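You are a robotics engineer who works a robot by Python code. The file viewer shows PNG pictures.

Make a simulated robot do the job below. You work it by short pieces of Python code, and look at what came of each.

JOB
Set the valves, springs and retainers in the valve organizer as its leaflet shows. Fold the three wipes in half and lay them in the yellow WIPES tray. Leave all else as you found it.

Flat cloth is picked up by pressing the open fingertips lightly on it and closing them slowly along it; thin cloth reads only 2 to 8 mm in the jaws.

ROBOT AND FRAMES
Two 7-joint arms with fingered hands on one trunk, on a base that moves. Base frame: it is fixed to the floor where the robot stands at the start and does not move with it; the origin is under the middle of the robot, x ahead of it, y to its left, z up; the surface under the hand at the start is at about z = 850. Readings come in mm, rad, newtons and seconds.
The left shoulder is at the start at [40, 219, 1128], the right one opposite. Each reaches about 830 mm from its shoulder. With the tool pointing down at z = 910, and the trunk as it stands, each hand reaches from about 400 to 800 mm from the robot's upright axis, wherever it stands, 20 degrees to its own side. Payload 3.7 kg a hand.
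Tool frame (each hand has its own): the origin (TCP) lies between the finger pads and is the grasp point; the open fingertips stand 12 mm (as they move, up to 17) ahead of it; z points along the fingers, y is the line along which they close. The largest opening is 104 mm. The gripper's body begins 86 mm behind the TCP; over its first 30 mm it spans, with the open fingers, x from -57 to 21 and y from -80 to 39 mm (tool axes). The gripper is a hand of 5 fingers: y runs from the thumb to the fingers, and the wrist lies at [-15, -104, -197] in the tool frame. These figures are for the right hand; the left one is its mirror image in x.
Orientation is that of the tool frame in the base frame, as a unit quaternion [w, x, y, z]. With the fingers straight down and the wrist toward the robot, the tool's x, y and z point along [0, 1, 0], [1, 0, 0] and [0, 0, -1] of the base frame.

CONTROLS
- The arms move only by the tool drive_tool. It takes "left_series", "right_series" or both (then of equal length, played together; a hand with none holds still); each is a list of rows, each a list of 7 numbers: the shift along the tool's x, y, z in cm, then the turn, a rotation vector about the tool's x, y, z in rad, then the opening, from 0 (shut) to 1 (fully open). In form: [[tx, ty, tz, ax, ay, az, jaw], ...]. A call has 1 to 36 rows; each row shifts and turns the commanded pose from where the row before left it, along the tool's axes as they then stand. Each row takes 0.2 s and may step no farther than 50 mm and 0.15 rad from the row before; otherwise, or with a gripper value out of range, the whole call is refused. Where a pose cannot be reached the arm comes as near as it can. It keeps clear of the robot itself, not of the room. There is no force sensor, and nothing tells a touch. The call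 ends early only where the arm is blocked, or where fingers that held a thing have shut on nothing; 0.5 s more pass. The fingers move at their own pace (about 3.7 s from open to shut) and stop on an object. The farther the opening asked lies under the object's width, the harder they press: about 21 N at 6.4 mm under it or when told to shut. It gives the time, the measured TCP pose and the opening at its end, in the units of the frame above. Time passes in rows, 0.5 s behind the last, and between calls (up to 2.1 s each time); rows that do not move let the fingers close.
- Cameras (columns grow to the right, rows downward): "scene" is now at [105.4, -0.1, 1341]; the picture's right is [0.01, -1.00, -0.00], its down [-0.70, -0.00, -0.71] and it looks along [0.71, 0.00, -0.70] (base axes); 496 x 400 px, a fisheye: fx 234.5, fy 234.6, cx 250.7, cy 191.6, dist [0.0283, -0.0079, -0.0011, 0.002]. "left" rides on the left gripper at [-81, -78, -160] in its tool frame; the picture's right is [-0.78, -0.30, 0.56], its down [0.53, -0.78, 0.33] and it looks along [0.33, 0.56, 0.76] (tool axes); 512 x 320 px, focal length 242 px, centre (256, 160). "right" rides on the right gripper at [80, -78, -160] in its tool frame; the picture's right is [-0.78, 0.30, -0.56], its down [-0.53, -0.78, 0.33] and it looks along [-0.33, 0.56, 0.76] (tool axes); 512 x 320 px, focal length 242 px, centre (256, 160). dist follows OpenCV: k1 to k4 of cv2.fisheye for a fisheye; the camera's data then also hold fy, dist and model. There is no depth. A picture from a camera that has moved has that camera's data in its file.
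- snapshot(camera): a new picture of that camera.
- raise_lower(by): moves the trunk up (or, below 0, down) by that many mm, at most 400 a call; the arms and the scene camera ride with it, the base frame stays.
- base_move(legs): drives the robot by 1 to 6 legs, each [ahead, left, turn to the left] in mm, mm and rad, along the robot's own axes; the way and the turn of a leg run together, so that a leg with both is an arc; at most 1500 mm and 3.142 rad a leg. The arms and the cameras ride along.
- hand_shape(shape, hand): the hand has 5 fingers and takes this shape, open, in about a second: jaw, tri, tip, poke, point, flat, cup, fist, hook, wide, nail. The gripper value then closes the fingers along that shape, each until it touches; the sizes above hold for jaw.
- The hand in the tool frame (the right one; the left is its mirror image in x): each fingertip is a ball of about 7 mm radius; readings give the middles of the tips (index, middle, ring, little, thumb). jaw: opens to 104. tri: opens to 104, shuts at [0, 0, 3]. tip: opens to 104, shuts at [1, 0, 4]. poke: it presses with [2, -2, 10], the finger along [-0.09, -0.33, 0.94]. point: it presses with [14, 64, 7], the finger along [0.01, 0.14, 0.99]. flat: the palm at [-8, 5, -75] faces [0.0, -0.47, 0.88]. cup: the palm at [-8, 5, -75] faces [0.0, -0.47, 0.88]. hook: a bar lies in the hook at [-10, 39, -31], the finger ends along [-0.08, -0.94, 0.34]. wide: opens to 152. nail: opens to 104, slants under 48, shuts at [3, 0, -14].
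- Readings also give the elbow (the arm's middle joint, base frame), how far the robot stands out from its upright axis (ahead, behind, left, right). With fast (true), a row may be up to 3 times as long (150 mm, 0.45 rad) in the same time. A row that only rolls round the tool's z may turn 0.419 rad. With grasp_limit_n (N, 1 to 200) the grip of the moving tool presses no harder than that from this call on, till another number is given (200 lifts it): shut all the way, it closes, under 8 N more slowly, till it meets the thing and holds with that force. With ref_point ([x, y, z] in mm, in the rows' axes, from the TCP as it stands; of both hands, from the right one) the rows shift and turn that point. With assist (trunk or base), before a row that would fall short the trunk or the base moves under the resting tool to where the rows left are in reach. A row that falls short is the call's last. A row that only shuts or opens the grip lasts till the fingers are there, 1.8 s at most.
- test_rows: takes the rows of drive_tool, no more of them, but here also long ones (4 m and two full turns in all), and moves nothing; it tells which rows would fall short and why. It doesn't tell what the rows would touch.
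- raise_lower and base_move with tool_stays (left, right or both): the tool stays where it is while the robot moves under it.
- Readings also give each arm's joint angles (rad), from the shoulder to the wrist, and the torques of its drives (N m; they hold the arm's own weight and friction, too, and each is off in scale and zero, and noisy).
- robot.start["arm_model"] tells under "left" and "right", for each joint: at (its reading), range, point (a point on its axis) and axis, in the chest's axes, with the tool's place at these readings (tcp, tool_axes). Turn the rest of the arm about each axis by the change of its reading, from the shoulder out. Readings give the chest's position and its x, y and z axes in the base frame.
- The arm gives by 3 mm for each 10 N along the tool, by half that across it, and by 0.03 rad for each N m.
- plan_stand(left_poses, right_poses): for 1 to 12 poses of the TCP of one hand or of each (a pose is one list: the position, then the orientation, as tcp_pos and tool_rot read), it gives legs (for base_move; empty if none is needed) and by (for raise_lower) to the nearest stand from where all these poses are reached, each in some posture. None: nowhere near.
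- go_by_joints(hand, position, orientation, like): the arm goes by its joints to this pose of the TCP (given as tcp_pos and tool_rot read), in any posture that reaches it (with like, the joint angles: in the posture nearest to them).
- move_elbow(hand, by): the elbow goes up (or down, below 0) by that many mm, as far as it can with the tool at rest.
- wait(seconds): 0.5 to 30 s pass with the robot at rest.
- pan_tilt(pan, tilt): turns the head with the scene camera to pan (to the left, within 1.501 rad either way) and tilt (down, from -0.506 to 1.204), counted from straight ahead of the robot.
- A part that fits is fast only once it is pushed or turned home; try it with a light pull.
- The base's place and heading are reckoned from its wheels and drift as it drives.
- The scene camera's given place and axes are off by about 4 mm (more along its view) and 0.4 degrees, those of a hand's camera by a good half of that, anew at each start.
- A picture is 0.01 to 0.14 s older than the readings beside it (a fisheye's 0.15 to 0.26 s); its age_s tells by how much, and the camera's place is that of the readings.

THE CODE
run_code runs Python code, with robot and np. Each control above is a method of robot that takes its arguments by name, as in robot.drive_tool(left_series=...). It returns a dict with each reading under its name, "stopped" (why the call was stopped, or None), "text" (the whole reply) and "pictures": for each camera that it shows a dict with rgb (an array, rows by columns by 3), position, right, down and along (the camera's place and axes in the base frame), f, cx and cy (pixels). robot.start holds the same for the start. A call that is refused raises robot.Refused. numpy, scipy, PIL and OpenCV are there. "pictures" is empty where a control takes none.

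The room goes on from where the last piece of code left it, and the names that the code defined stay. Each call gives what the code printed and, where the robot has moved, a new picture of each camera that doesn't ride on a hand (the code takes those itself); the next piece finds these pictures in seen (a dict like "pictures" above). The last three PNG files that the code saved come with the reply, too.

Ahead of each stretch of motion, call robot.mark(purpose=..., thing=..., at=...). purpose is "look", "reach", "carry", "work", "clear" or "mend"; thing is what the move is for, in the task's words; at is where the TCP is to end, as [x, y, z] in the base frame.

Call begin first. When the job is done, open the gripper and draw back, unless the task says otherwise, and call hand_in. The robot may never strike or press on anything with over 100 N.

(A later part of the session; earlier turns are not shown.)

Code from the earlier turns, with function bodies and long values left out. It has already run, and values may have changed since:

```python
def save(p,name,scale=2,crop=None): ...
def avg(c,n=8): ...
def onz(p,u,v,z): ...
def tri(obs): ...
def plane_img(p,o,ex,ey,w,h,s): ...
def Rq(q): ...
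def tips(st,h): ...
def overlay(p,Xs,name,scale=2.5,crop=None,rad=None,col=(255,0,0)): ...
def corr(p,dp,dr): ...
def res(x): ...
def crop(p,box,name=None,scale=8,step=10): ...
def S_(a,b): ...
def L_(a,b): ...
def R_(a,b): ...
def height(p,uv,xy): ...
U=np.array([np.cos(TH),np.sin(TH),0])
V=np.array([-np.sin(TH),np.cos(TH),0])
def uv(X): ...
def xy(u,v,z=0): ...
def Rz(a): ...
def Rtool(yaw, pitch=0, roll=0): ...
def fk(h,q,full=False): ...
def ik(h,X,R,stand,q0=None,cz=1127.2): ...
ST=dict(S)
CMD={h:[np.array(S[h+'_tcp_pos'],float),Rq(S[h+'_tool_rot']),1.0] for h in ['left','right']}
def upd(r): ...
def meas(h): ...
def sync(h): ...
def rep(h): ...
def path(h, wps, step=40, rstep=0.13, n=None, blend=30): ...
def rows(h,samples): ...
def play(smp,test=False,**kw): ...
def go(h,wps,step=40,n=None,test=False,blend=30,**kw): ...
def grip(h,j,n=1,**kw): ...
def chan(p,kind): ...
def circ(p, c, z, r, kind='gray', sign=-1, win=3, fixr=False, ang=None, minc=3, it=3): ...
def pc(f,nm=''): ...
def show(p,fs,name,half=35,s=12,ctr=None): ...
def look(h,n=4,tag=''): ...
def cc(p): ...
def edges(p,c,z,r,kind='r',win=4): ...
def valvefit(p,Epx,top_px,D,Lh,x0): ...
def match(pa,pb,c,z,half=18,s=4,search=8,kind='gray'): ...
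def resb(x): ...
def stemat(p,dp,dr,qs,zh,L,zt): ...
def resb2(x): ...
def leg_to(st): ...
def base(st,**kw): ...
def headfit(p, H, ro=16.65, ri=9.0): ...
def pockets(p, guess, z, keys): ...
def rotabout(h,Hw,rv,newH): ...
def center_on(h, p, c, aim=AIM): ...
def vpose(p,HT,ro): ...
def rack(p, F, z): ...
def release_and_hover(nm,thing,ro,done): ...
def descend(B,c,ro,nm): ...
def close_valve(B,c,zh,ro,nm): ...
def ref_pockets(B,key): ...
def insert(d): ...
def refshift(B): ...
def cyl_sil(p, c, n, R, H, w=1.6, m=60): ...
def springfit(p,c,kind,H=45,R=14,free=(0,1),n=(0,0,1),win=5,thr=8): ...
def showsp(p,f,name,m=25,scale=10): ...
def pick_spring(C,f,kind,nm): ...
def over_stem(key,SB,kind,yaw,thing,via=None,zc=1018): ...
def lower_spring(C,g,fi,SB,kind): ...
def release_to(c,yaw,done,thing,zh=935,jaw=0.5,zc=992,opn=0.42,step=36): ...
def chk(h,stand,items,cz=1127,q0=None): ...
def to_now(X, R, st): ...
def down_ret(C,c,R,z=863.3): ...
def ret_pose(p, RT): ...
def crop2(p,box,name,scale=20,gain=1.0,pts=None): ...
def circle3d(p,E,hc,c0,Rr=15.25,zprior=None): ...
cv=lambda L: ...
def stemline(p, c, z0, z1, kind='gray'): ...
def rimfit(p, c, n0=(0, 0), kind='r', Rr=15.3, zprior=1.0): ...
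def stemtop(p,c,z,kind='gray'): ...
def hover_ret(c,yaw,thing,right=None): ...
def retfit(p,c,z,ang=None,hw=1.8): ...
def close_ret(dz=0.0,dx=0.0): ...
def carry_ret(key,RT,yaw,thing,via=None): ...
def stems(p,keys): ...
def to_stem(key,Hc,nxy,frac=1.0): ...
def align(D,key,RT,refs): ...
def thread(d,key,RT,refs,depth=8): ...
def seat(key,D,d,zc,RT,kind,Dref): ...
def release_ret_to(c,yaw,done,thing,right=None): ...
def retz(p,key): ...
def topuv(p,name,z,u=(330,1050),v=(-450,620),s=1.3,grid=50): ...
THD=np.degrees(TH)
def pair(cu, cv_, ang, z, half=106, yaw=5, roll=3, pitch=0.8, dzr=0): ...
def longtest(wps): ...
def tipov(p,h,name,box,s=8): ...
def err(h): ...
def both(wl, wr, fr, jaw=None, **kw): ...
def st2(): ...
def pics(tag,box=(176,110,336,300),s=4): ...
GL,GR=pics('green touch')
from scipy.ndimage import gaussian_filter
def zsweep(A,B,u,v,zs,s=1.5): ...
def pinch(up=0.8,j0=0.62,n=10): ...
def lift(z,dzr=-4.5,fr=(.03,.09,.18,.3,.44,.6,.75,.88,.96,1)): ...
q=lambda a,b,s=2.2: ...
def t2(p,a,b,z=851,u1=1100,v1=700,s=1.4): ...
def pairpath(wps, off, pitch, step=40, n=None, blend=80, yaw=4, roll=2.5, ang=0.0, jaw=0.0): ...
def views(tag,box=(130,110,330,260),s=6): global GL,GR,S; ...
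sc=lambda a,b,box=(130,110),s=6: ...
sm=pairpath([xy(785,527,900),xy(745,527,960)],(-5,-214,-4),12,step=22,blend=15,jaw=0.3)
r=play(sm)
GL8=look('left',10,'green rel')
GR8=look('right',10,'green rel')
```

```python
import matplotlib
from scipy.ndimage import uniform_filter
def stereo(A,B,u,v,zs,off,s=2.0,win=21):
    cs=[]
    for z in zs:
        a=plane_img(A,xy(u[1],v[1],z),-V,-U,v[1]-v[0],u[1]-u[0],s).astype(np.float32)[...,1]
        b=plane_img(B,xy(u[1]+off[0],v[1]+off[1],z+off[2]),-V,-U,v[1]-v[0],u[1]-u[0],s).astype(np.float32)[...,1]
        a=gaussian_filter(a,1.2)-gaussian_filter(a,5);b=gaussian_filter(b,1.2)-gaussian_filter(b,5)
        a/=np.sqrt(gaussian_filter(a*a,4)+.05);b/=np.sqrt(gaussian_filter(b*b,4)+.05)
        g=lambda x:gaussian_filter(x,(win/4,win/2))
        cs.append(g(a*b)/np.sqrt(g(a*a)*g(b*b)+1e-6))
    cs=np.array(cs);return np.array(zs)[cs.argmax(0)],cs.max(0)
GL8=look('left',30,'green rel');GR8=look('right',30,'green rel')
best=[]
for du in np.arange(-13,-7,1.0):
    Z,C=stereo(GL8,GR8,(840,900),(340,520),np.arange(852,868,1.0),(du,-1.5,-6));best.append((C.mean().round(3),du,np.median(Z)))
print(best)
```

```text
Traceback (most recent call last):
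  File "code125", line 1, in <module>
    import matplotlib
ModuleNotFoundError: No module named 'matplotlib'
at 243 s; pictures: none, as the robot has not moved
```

```python
def stereo(A,B,u,v,zs,off,s=2.0,win=21):
    cs=[]
    for z in zs:
        a=plane_img(A,xy(u[1],v[1],z),-V,-U,v[1]-v[0],u[1]-u[0],s).astype(np.float32)[...,1]
        b=plane_img(B,xy(u[1]+off[0],v[1]+off[1],z+off[2]),-V,-U,v[1]-v[0],u[1]-u[0],s).astype(np.float32)[...,1]
        a=gaussian_filter(a,1.2)-gaussian_filter(a,5);b=gaussian_filter(b,1.2)-gaussian_filter(b,5)
        a/=np.sqrt(gaussian_filter(a*a,4)+.05);b/=np.sqrt(gaussian_filter(b*b,4)+.05)
        g=lambda x:gaussian_filter(x,(win/4,win/2))
        cs.append(g(a*b)/np.sqrt(g(a*a)*g(b*b)+1e-6))
    cs=np.array(cs);return np.array(zs)[cs.argmax(0)],cs.max(0)
GL8=look('left',20,'green rel');GR8=look('right',20,'green rel')
best=[]
for du in np.arange(-13,-7,1.0):
    Z,C=stereo(GL8,GR8,(840,900),(340,520),np.arange(852,868,1.0),(du,-1.5,-6));best.append((float(C.mean().round(3)),du,float(np.median(Z))))
print(best);du=max(best)[1]
Z,C=stereo(GL8,GR8,(770,940),(300,560),np.arange(850,885,1.0),(du,-1.5,-6))
print('   v',list(range(545,304,-20)))
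for uu in range(920,775,-6): print(uu,' '.join('%3d%s'%(Z[int((940-uu)*2),int((560-vv)*2)]-850,' ' if C[int((940-uu)*2),int((560-vv)*2)]>.5 else '?') for vv in range(545,304,-20)))
```

```text
[(0.09099999815225601, np.float64(-13.0), 862.0), (0.1509999930858612, np.float64(-12.0), 857.0), (0.4230000078678131, np.float64(-11.0), 856.0), (0.7599999904632568, np.float64(-10.0), 856.0), (0.8650000095367432, np.float64(-9.0), 856.0), (0.640999972820282, np.float64(-8.0), 856.0)]
   v [545, 525, 505, 485, 465, 445, 425, 405, 385, 365, 345, 325, 305]
920  23?   0    0    2    4    4    8   10   13    6?  32    6   22 
914   0    0    1    6    3    6    6   16   18    9?   6?   8   26 
908   2    3    3    4    4    7   20   24   23    6    7    8   29 
902   2    3    3    3    4    5   25   27   28    8    9    9    6 
896   1    3    4    4    5    6   31   34   30   29    8   10    7 
890   3?   3    4    5    5    6    7    7   34    8   10    9    8 
884  30?   3    5    5    6    6    7    7    8    8   10    9    8 
878  32?   3    4    5    5    6    6    7    8    8    8    8   32 
872  32?   4    5    5    6    5    7    7    8    8    8    9   34 
866  21    5    4    5    6    6    6    7    8    8    9    9    6 
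860   3    3    4    5    6    5    6    7    8    8    9    9    8 
854   4    4    4    5    6    6    6    7    7    8    8    9    9 
848   5    4    5    5    5    6    6    7    7    7    8    9    9 
842   5    4    5    5    5    6    7    7    7    7    8    9    9 
836   7    8    7    6    6    7    6    7    7    8    8    9    9 
830  11?  15    9    8   10   11?   9    9    6    8    8    9    9 
824  12   28?  12   13   16    0?  18?  15   11    9    9    9    9 
818  26?  19   15   17   21   16?  19   18   14   11    9    8    9 
812   0?  18   19   21   27   17   19   18   16   12    9    8    9 
806  32?  22   26   27   33   14   17   19   16   13    3   10    9 
800  13    0    0   34   34   13   15   17   17   17    9   11   10 
794  31?   0    0   34   34   13   15   15   16    0    5   17    6 
788   3?   7    5   12   30    0    0    0    0    0   13   17   10 
782  25?   0    0    0    2    4    4    4    4    9    4    2   11?
776  29?   5    7   10   13   13   13   12   14   17   10    9   13
at 243 s; pictures: none, as the robot has not moved
```

```python
KEY=np.array([[0,0,0,15],[15,10,-60,50],[15,-20,-110,50],[-81,-78,-160,32],[-35,-78,-165,18],[15,-80,-175,55],[15,-104,-197,60]],float)
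def gap(sm):
    out=[]
    for a,b in zip(sm['left'],sm['right']):
        A=a[0]+KEY[:,:3]@a[1].T;B=b[0]+(KEY[:,:3]*[-1,1,1])@b[1].T
        out.append(round(float((np.linalg.norm(A[:,None]-B[None],axis=2)-KEY[:,3][:,None]-KEY[:,3][None]).min())))
    return out
RM=Rtool(THD,0.8,0)
sr=path('right',[(xy(620,316,955),None,0.33),(xy(495,320,925),Rtool(THD-1.3+4,0.8,2.5),0.36)],n=8,blend=50)
sl_=[(CMD['left'][0],CMD['left'][1],0.3)]*3+path('left',[(xy(808,390,900),RM,0.3)],n=7)
sm={'left':sl_,'right':sr+[sr[-1]]*2};print(gap(sm))
if min(gap(sm))>5:
    robot.mark(purpose='mend',thing='even out the fold of the green wipe',at=[float(a) for a in xy(808,390,868)])
    r=play(sm);st2();views('mend hover');MH=GL;WHR=GR
    topuv(MH,'a.png',857,(740,960),(270,580),3.8,20)
    zsweep(GL8,MH,(835,890),(330,375),np.arange(851,863,1.0))
```

```text
[21, 37, 60, 88, 85, 95, 121, 139, 138, 138]
left t 246.4 pos [886.1 149.4 900.7] err [1.1 1.9 0.7] rot err [-0.002  0.001  0.001] w 30.4
right t 246.4 pos [565.6 169.7 924.9] err [ 0.7  1.5 -0.1] rot err [-0.005 -0.003 -0.001] w 35.6
left err [1.1 1.9 0.7] w 30.4 [[-8.5, 22.5, 3.8], [9.1, 23.2, 3.9], [0.3, -23.9, 2.5]] [16.49, 0.66, 6.39, 0.75, -0.42, 0.4, 0.03]
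right err [ 0.7  1.5 -0.1] w 35.6 [[9.0, 25.8, 3.7], [-9.6, 23.9, 4.2], [-0.9, -25.7, 3.3]] [11.63, -0.19, 5.21, -0.02, -0.57, 0.41, -0.03]
(851.0, 0.891, (-6, 6), -0.141)
(852.0, 0.902, (-5, 6), -0.161)
(853.0, 0.908, (-5, 5), -0.17)
(854.0, 0.895, (-4, 4), -0.117)
(855.0, 0.915, (-4, 3), -0.004)
(856.0, 0.909, (-4, 2), 0.164)
(857.0, 0.919, (-3, 1), 0.353)
(858.0, 0.916, (-3, 0), 0.494)
(859.0, 0.914, (-2, -1), 0.523)
(860.0, 0.918, (-2, -2), 0.423)
(861.0, 0.903, (-1, -3), 0.234)
(862.0, 0.915, (-1, -4), 0.048)
at 246 s; pictures: scene, b.png, c.png, a.png
```

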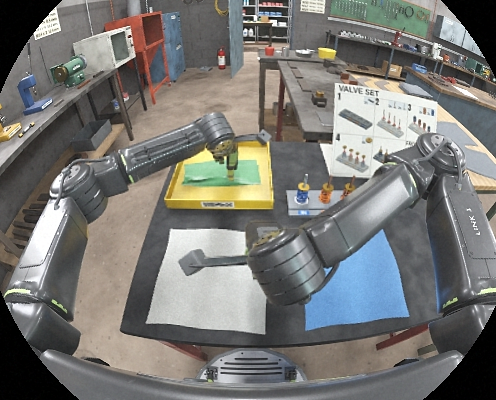

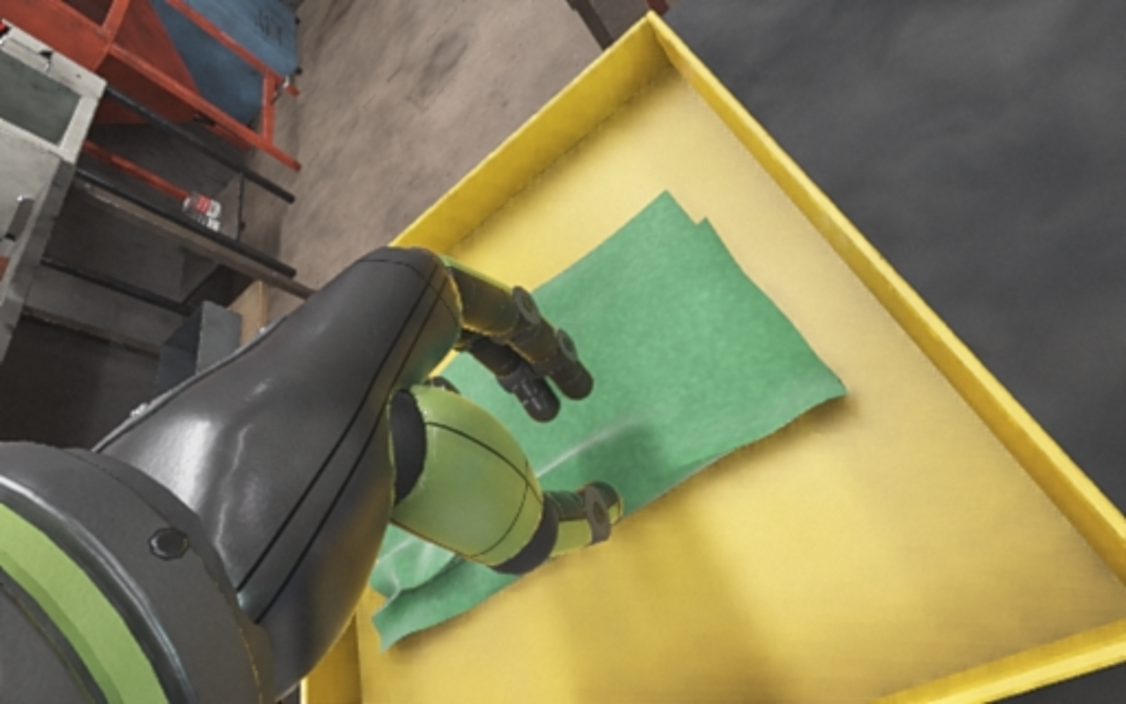

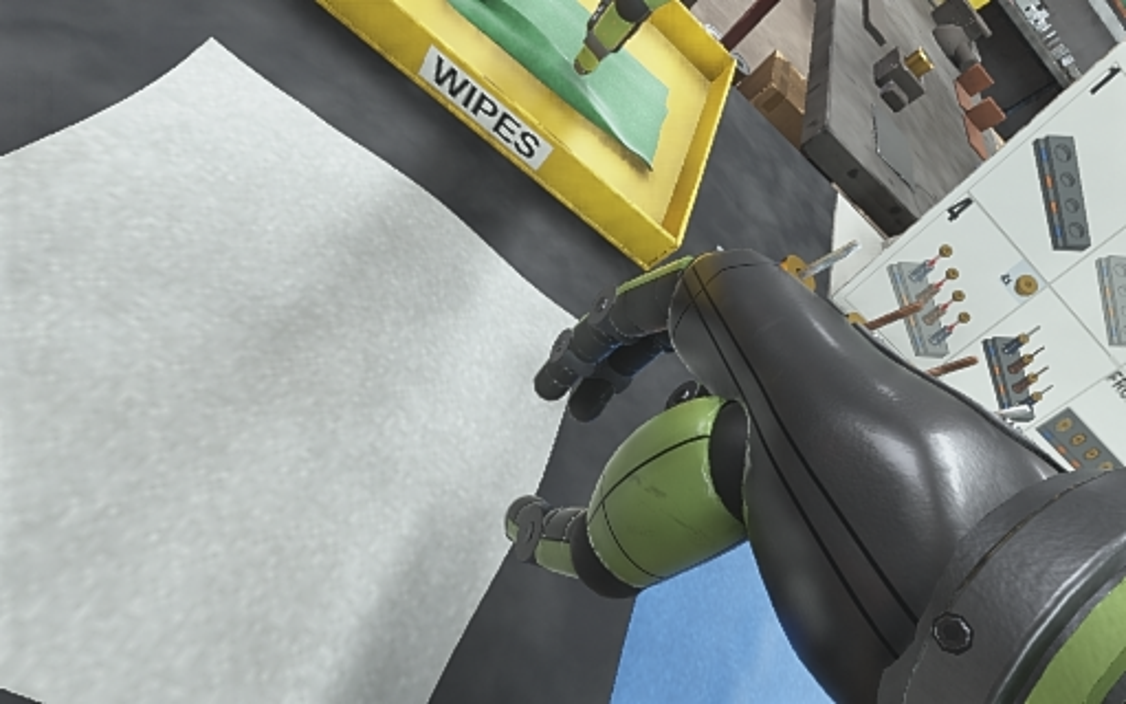

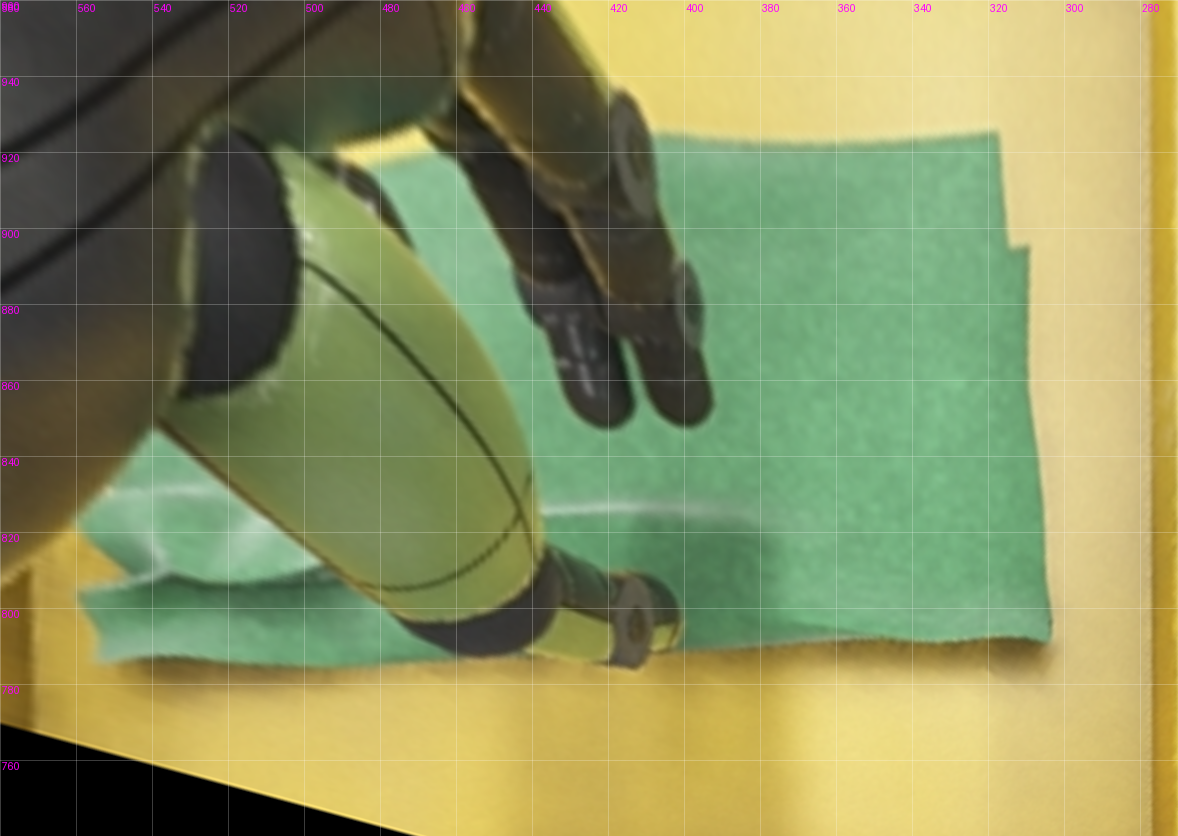

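```python
p0=CMD['left'][0];t=xy(805,386,869.0)
play({'left':[(np.r_[p0[:2]+(t[:2]-p0[:2])*b,p0[2]+(t[2]-p0[2])*a],RM,0.3) for a,b in [(.3,.5),(.65,1),(.87,1),(.97,1),(1,1)]]});print(err('left'))
t2_=xy(799,386,869.0)
r=play({'left':[(t+(t2_-t)*a,RM,0.0) for a in (.15,.35,.55,.75,.9,1,1)]});print(r['stopped']);st2()
GL=look('left',8,'mend pinch');save(GL,'b.png',2.2);topuv(GL,'a.png',858,(740,960),(270,580),3.8,20)
```

```text
left t 247.6 pos [882.  145.7 870.8] err [1.  1.2 1.8] rot err [-0.002  0.001  0.001] w 30.4
[1.0194 1.1519 1.8   ]
left t 250.6 pos [877.4 147.3 871.6] err [2.2 1.1 2.6] rot err [-0.003 -0.004  0.003] w 0.0
None
left err [2.2 1.1 2.6] w 0.0 [[-11.2, 1.9, 4.3], [8.4, 4.2, 3.7], [0.7, -8.1, 4.4]] [14.08, 0.43, 5.31, 1.59, 0.03, 0.11, -0.02]
right err [0.6 1.5 0. ] w 35.6 [[9.0, 25.8, 3.7], [-9.6, 23.9, 4.2], [-0.9, -25.7, 3.3]] [11.45, -0.03, 5.05, -0.06, -0.65, 0.32, 0.01]
at 251 s; pictures: scene, b.png, a.png
```

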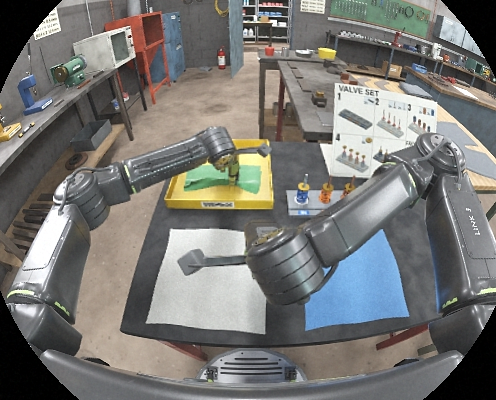

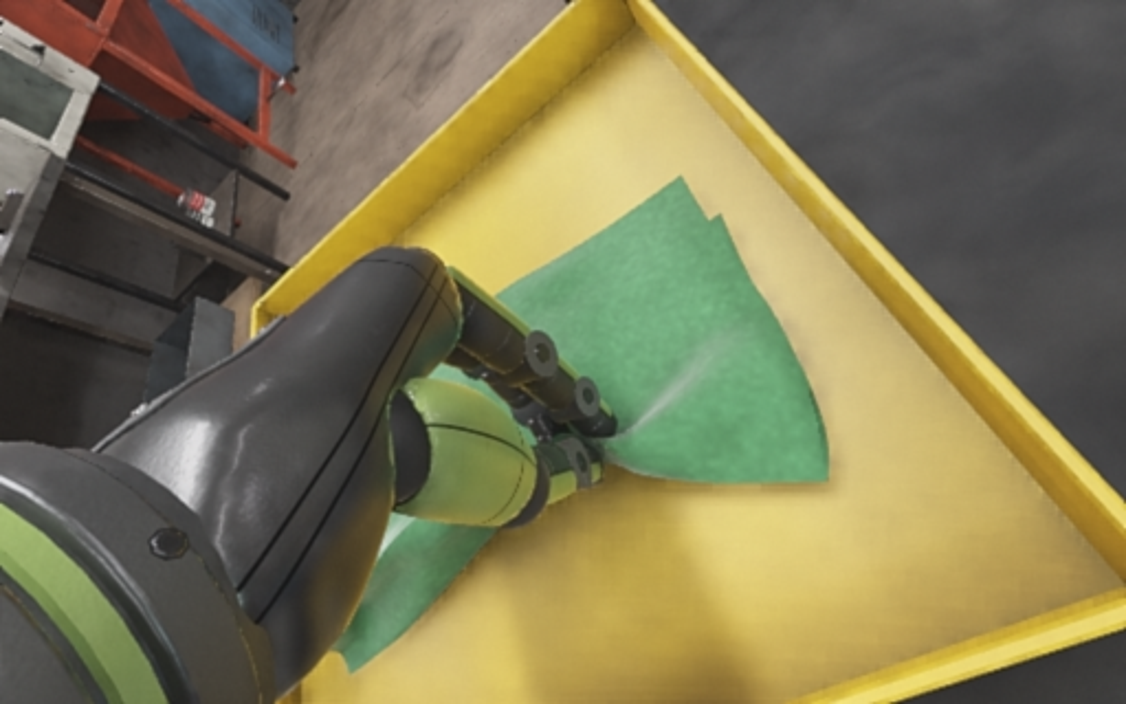

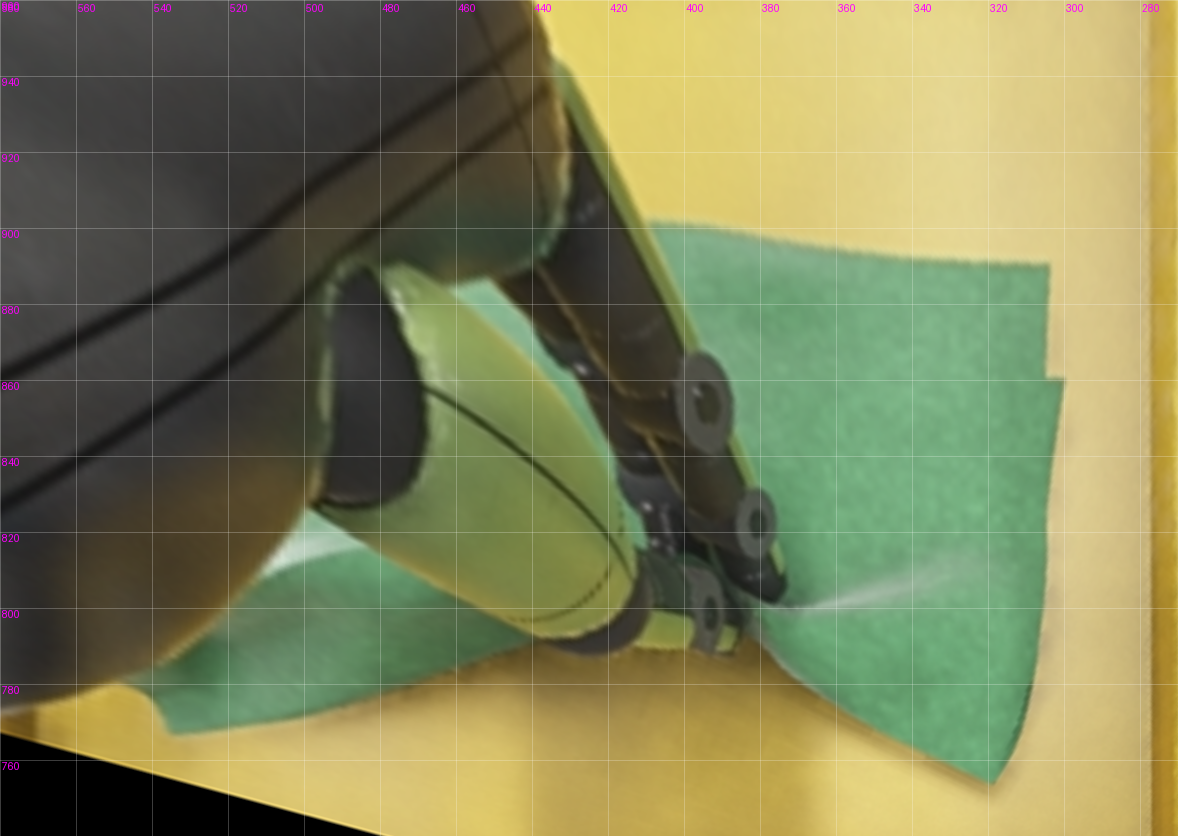

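```python
p=CMD['left'][0].copy()
r=play({'left':[(p,RM,0.33)]});print(r['stopped'],ST['left_width'])
r=go('left',[(p+[0,0,12],None,0.33),(xy(825,370,905),Rtool(THD,8,0),0.2)],n=4,blend=8);st2()
GL=look('left',8,'mend released');save(GL,'b.png',2.2);topuv(GL,'a.png',858,(740,960),(270,580),3.8,20)
S=avg('scene',8);crop(S,(150,130,290,215),'c.png',8)
```

```text
left t 251.9 pos [876.8 147.3 870.6] err [1.6 1.1 1.6] rot err [-0.002 -0.001  0.001] w 37.8
None 37.8
left t 253.2 pos [896.8 124.4 905.5] err [1.1 0.8 0.5] rot err [-0.    -0.     0.001] w 21.6
left err [1.1 0.8 0.5] w 21.6 [[-8.1, 15.0, 3.7], [8.0, 15.8, 3.5], [-1.5, -13.1, 1.0]] [16.66, 0.26, 6.22, 1.39, -0.72, 0.29, 0.11]
right err [0.7 1.4 0. ] w 35.6 [[9.0, 25.8, 3.7], [-9.6, 23.9, 4.2], [-0.9, -25.7, 3.3]] [11.71, 0.33, 5.06, 0.48, -0.64, 0.34, 0.0]
at 253 s; pictures: scene, b.png, a.png, c.png
```

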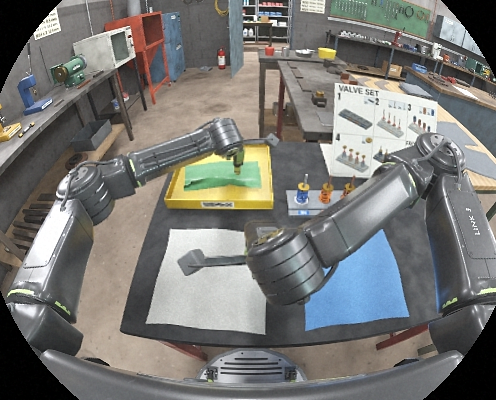

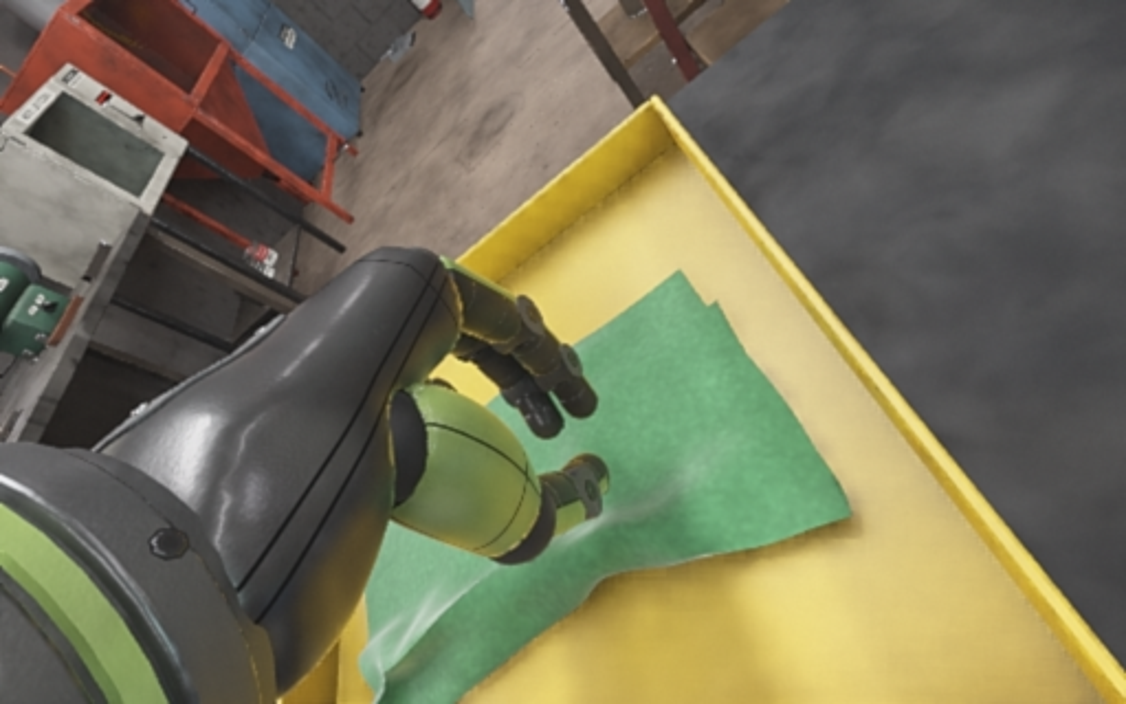

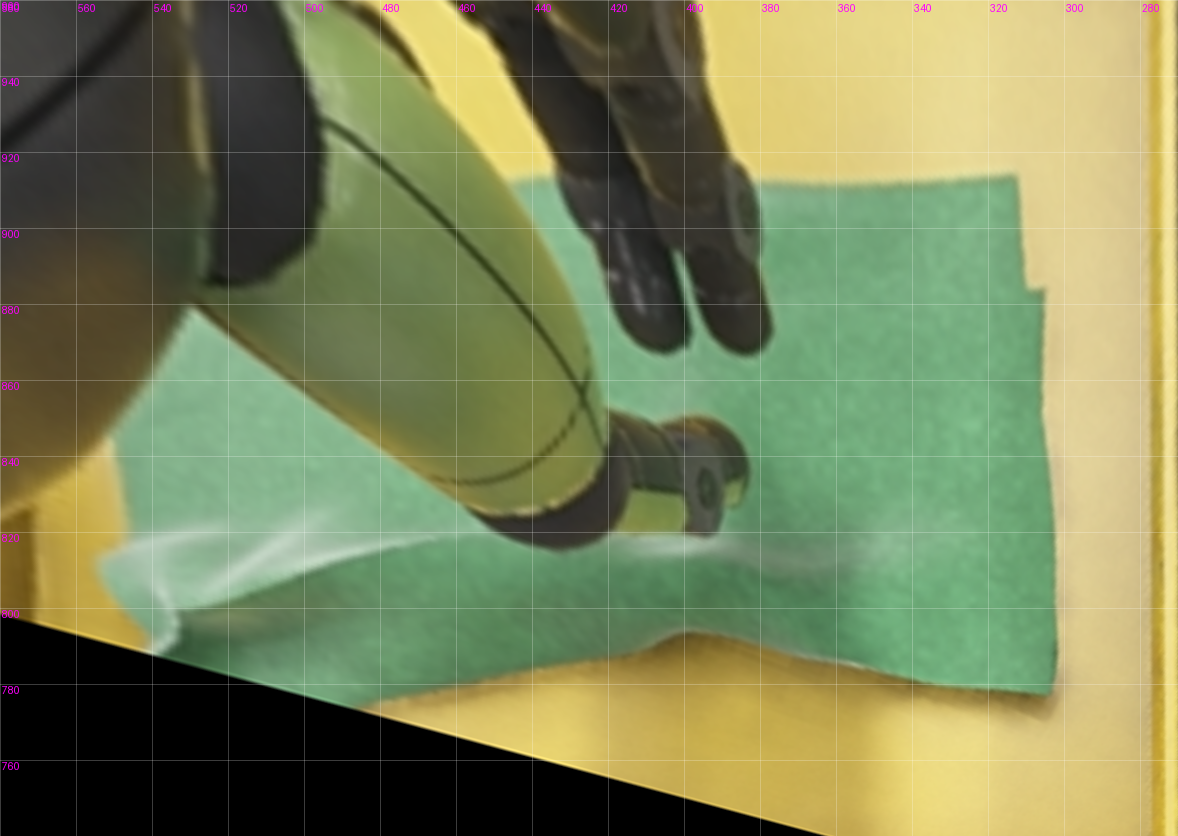

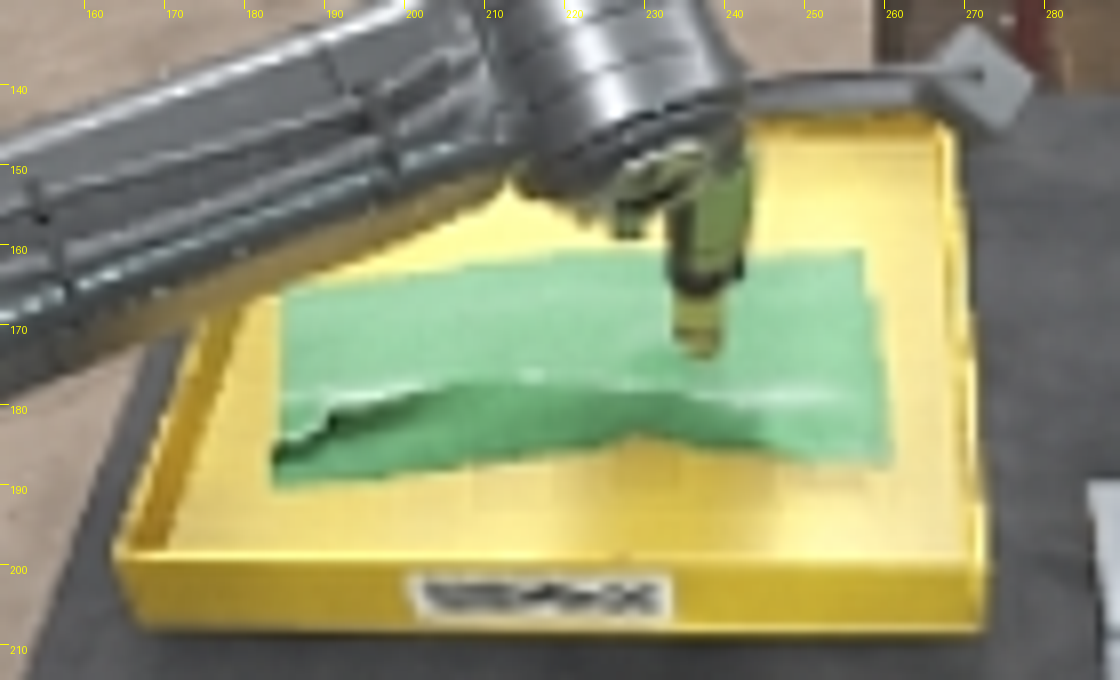

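```python
RP=Rtool(THD,15,0);t=xy(911,348,869.2)
robot.mark(purpose='mend',thing='slide the overhanging top layer of the green wipe even',at=[float(a) for a in t])
sm=path('left',[(xy(905,350,895),RP,0.0),(t+[0,0,6],RP,0.0)],n=6,blend=15)+[(t+[0,0,2],RP,0.0),(t,RP,0.0)]
play({'left':sm});print(err('left'),ST['left_fingertips'])
GL=look('left',6,'push start');topuv(GL,'c.png',858,(740,960),(270,580),3.8,20)
r=go('left',[(t-U*22,RP,0.0)],n=6);print(err('left'))
GL=look('left',8,'push end');save(GL,'b.png',2.2);topuv(GL,'a.png',858,(740,960),(270,580),3.8,20)
```

```text
left t 255.3 pos [973.9  79.  870. ] err [1.8 0.7 0.8] rot err [-0.002 -0.     0.004] w 0.0
[1.8454 0.6751 0.8   ] [[-10.9, 3.0, 4.7], [8.4, 1.0, 3.0], [24.7, -7.2, -61.7], [35.4, -6.7, -67.5], [-0.7, -0.9, 1.0]]
left t 257.0 pos [952.3  85.1 869.3] err [1.4 0.6 0.1] rot err [-0.002 -0.003  0.004] w 0.0
[1.3611 0.6005 0.1   ]
at 257 s; pictures: scene, c.png, b.png, a.png
```

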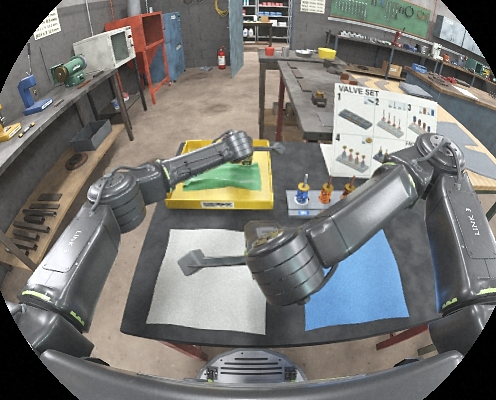

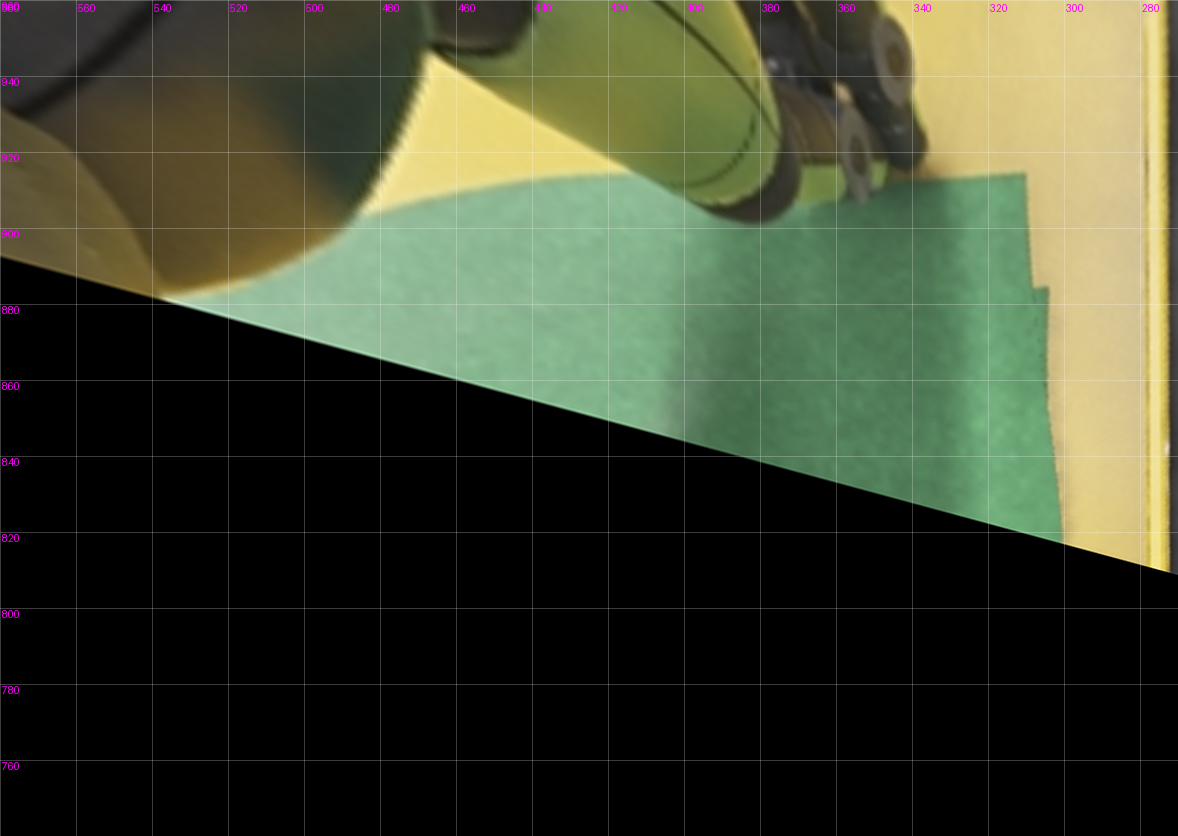

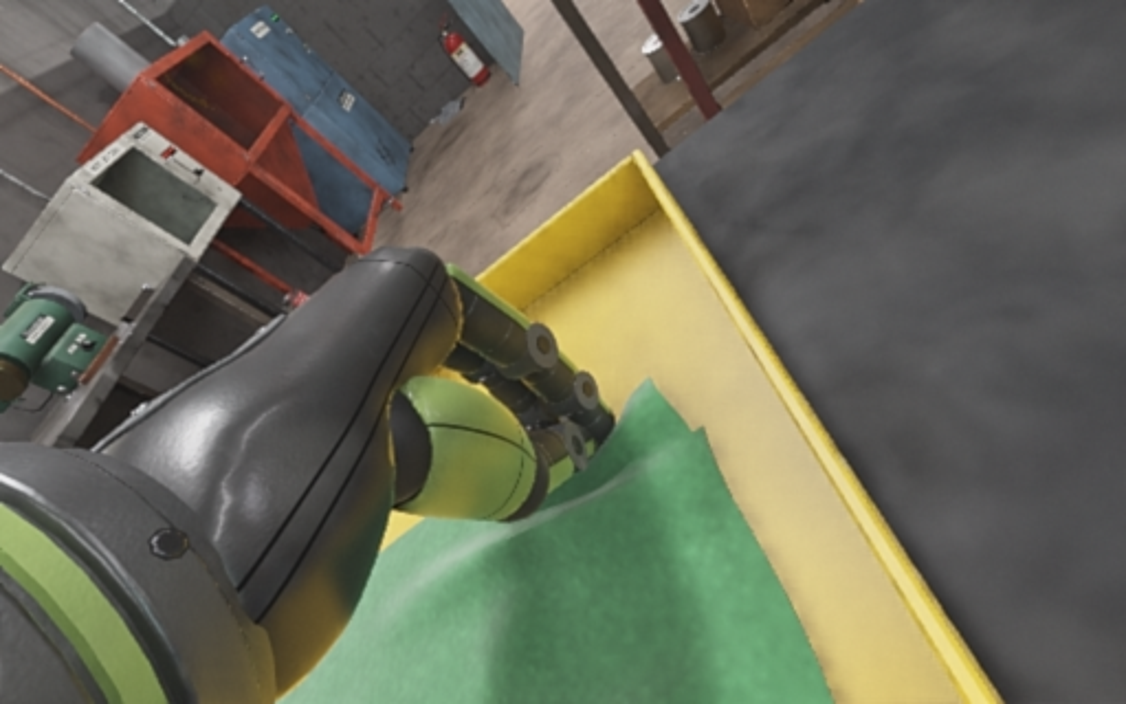

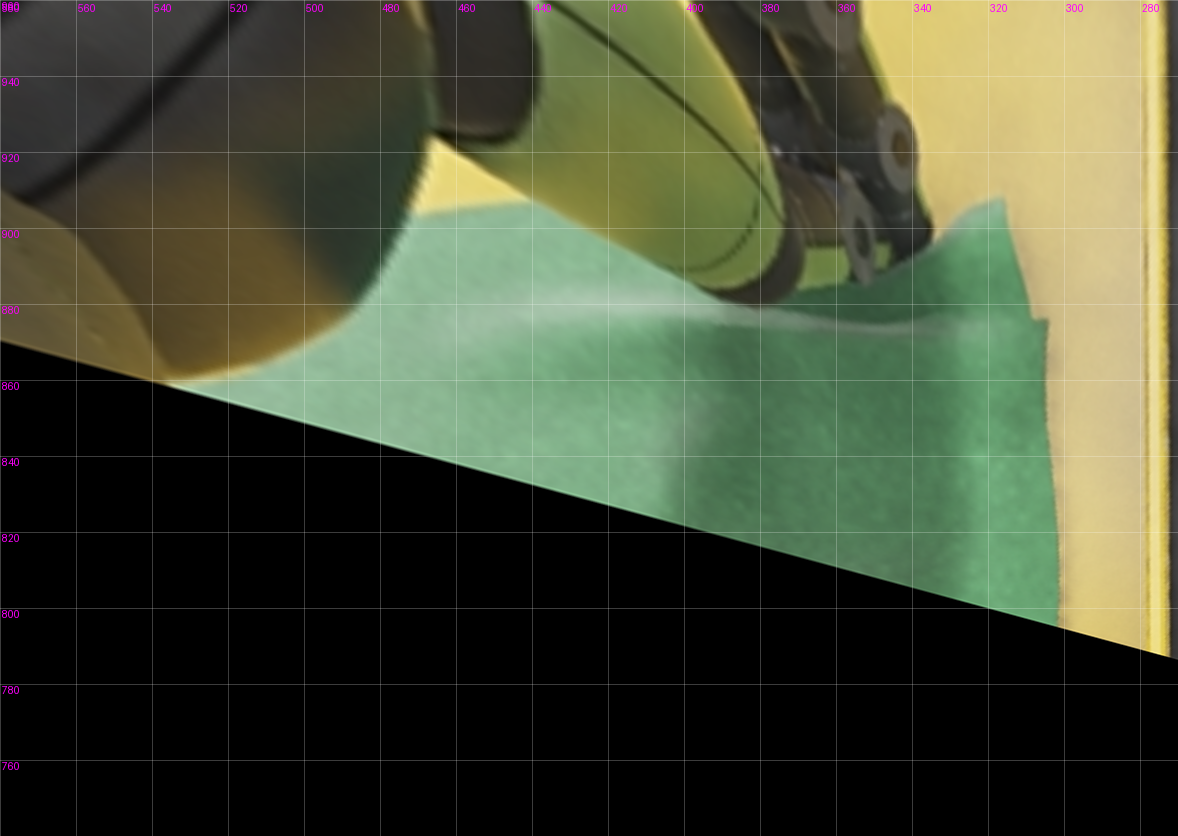

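```python
robot.mark(purpose='clear',thing='green wipe in the tray',at=[float(a) for a in xy(740,470,950)])
r=go('left',[(xy(903,348,877),None,0.0),(xy(890,355,920),None,0.1),(xy(760,450,950),Rtool(THD-3,6,-1),0.3)],step=24,blend=18);st2()
GL=look('left',8,'green final');save(GL,'b.png',2.2);topuv(GL,'a.png',858,(740,960),(270,580),3.8,20)
S=avg('scene',8);crop(S,(150,130,290,215),'c.png',8)
st=ST['robot x, y, heading']
for cz in (1128,1208):
    print(cz);chk('left',st,[('white',(507,530,864),-5,0.6,-2.5),('white up',(545,530,1020),-5,0.6,-2.5),('blue',(507,193,864),-5,0.6,-2.5)],cz=cz,q0=np.array(ST['left_joint angles']))
    chk('right',st,[('blue',(495,-20,860),3,0.8,2.5),('blue up',(520,-20,1020),3,0.8,2.5),('touch',(915,320,970),4,28,2.5)],cz=cz,q0=np.array(ST['right_joint angles']))
```

```text
left t 260.3 pos [856.6 219.9 949.6] err [ 0.8  1.3 -0.4] rot err [-0.004 -0.002  0.003] w 30.2
left err [ 0.8  1.3 -0.4] w 30.2 [[-9.7, 21.5, 4.1], [7.9, 22.7, 4.9], [0.4, -22.6, 3.6]] [14.22, -0.15, 7.26, 0.33, -0.69, 0.24, 0.14]
right err [0.8 1.9 0. ] w 35.6 [[9.0, 25.8, 3.7], [-9.6, 23.9, 4.2], [-0.9, -25.7, 3.3]] [11.8, 0.14, 5.18, 0.76, -0.63, 0.34, 0.02]
1128
left white [ 2.12  1.04 -2.52  2.46  0.71 -0.93  1.62] err 26.1 elbow [361. 815.] 1203.0
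left white up [ 1.67  1.18 -1.29  2.44  1.29 -1.49  1.18] err 0.0 elbow [346. 832.] 1148.0
left blue [ 1.29 -0.09 -1.61  1.93  0.65 -1.82  1.83] err 0.0 elbow [509. 499.] 1040.0
right blue [ 1.41  1.81 -1.77  2.43 -2.28  0.78 -2.28] err 0.0 elbow [ 153. -205.] 1134.0
right blue up [ 1.89  1.71 -1.5   2.35 -1.67  1.31 -2.51] err 0.0 elbow [ 186. -209.] 1123.0
right touch [ 1.65  0.14 -1.87  1.   -2.48  0.73 -1.73] err 0.0 elbow [524.  84.] 1147.0
1208
left white [ 1.04  1.19 -1.71  2.45  0.28 -1.16  1.49] err 0.0 elbow [323. 834.] 1138.0
left white up [ 1.52  1.21 -1.48  2.46  1.02 -1.33  1.24] err 5.6 elbow [339. 836.] 1204.0
left blue [ 1.1  -0.06 -1.72  1.83  0.44 -1.71  1.8 ] err 0.0 elbow [487. 507.] 1063.0
right blue [ 1.28  1.67 -1.96  2.31 -2.73  0.63 -1.94] err 0.0 elbow [ 195. -209.] 1205.0
right blue up [ 1.68  1.76 -1.65  2.4  -1.92  1.05 -2.45] err 0.0 elbow [ 167. -207.] 1203.0
right touch [ 1.52  0.09 -1.95  0.92 -2.65  0.65 -1.55] err 0.0 elbow [525.  98.] 1186.0
at 260 s; pictures: scene, b.png, a.png, c.png
```

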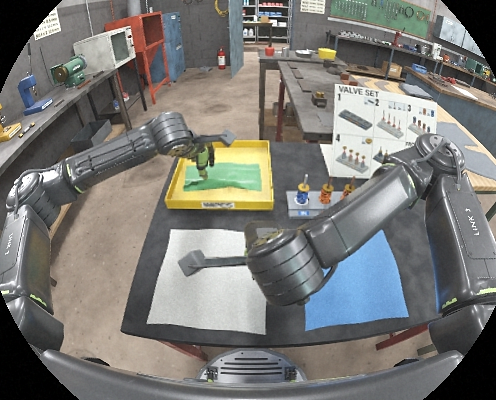

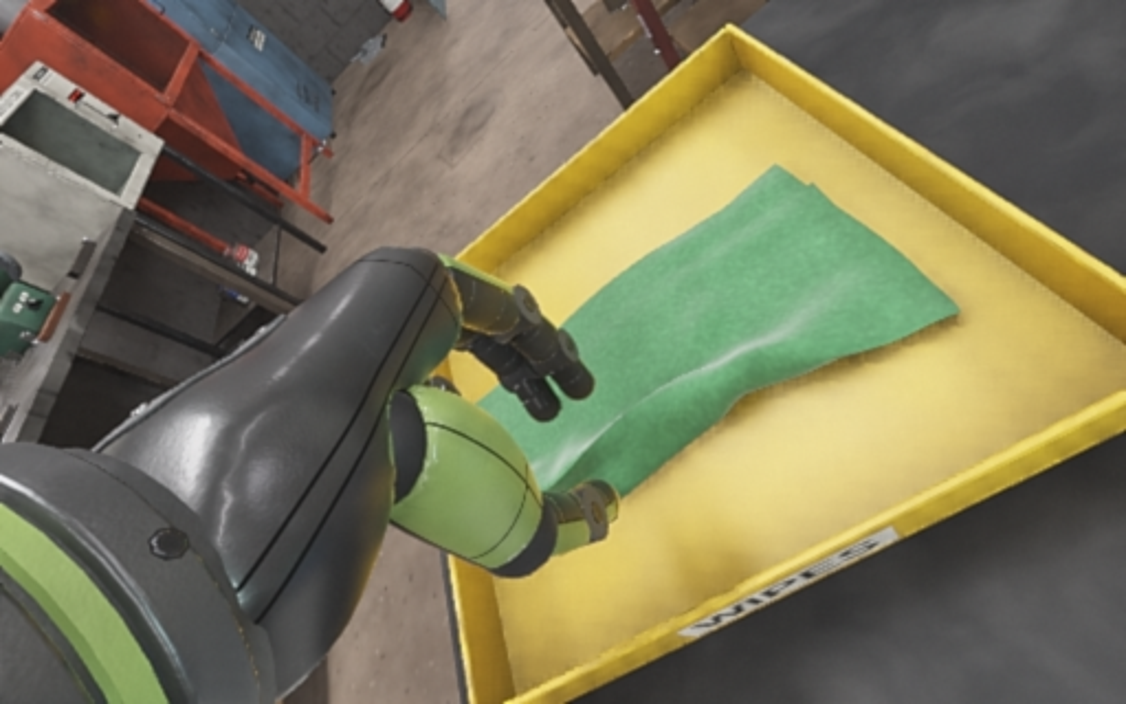

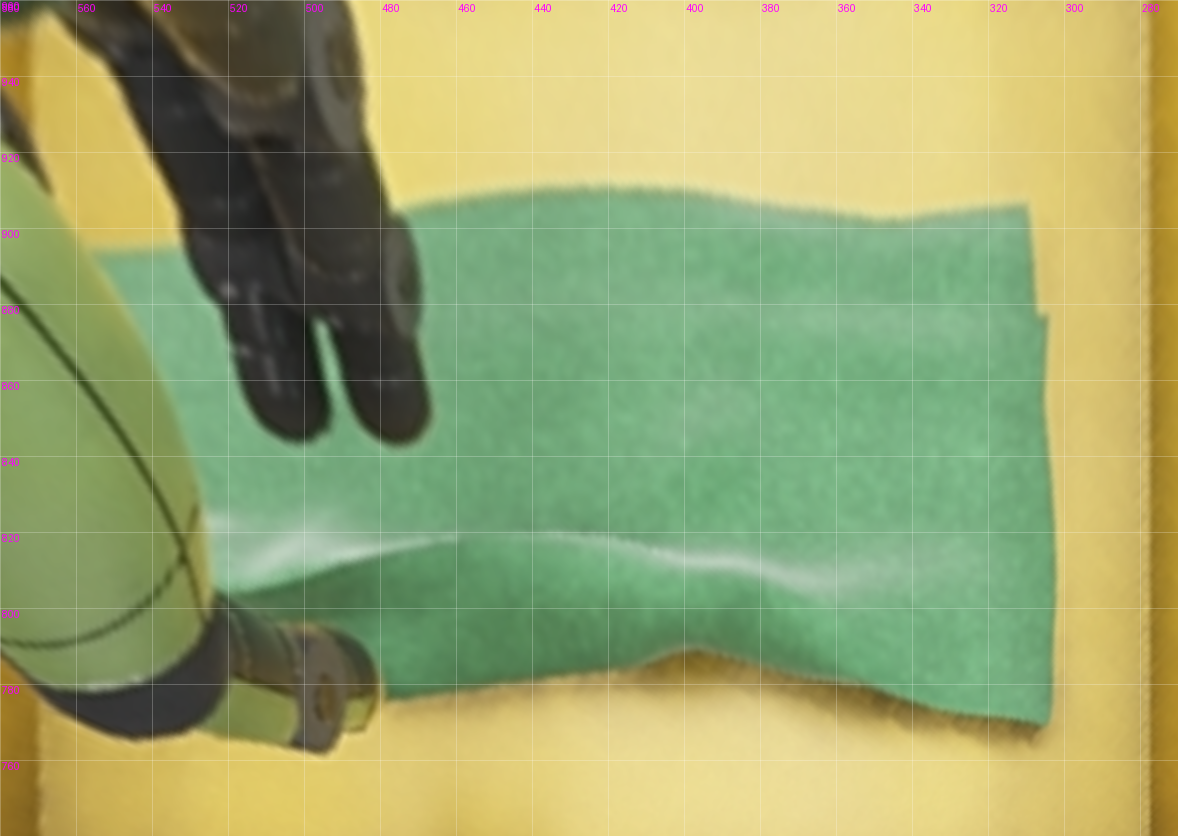

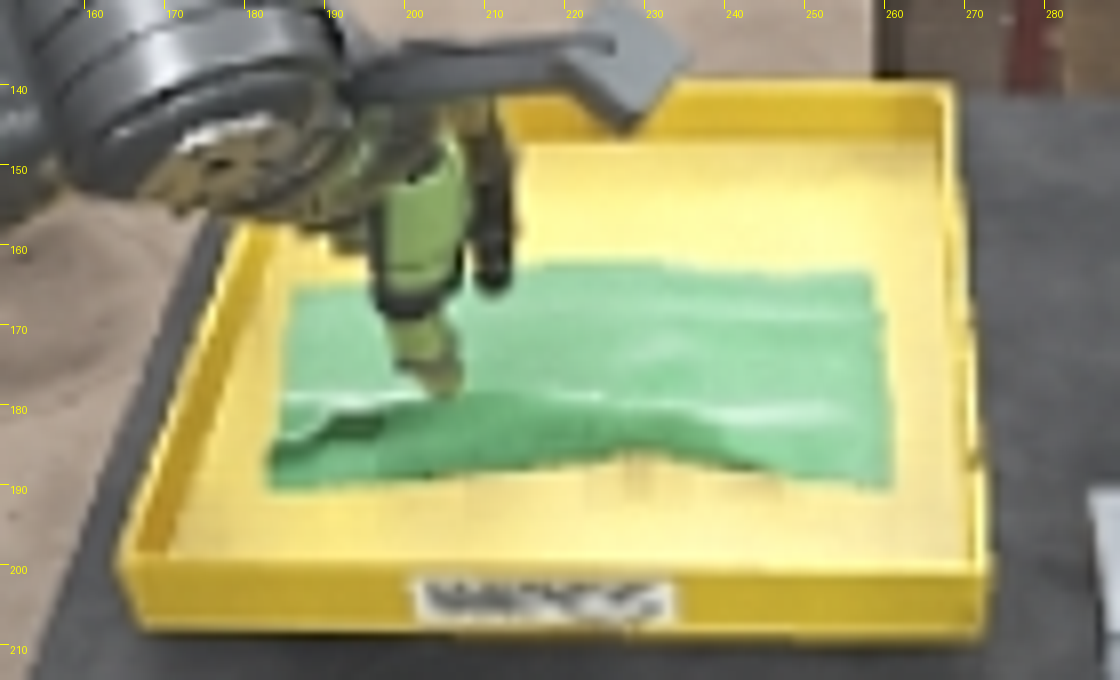

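```python
RM=Rtool(THD-2,1.2,0);t=xy(880,331,868.6)
sm=path('left',[(xy(872,336,905),RM,0.24),(t+[0,0,16],RM,0.24)],step=30,blend=20)
play({'left':sm+[(t,RM,0.24)]},test=True)
robot.mark(purpose='mend',thing='top corner of the green wipe onto the lower corner',at=[float(a) for a in t])
r=play({'left':sm});st2()
GL=look('left',8,'corner hover');topuv(GL,'a.png',858,(800,940),(270,420),7,10)
print([uv(x).round(1) for x in np.array(tips(ST,'left'))[[0,1,4]]])
```

```text
every row is in reach
left fingertips at the last pose, as now bent (base frame): [[957.0, 56.0, 865.0], [962.0, 72.0, 865.0], [939.0, 98.0, 923.0], [940.0, 109.0, 930.0], [917.0, 79.0, 865.0]]
left t 263.1 pos [938.3  72.2 884.3] err [ 0.8  1.5 -0.3] rot err [-0.002  0.001 -0.   ] w 25.2
left err [ 0.8  1.5 -0.3] w 25.2 [[-7.4, 18.9, 3.6], [8.7, 19.7, 3.0], [0.1, -21.3, 2.3]] [18.01, -0.03, 4.0, 1.59, -0.28, 0.45, 0.1]
right err [0.6 1.1 0. ] w 35.6 [[9.0, 25.8, 3.7], [-9.6, 23.9, 4.2], [-0.9, -25.7, 3.3]] [11.66, 0.69, 5.18, 0.44, -0.66, 0.3, 0.01]
[array([899. , 324.6]), array([900.4, 340.6]), array([859.1, 333.5])]
at 263 s; pictures: scene, a.png
```

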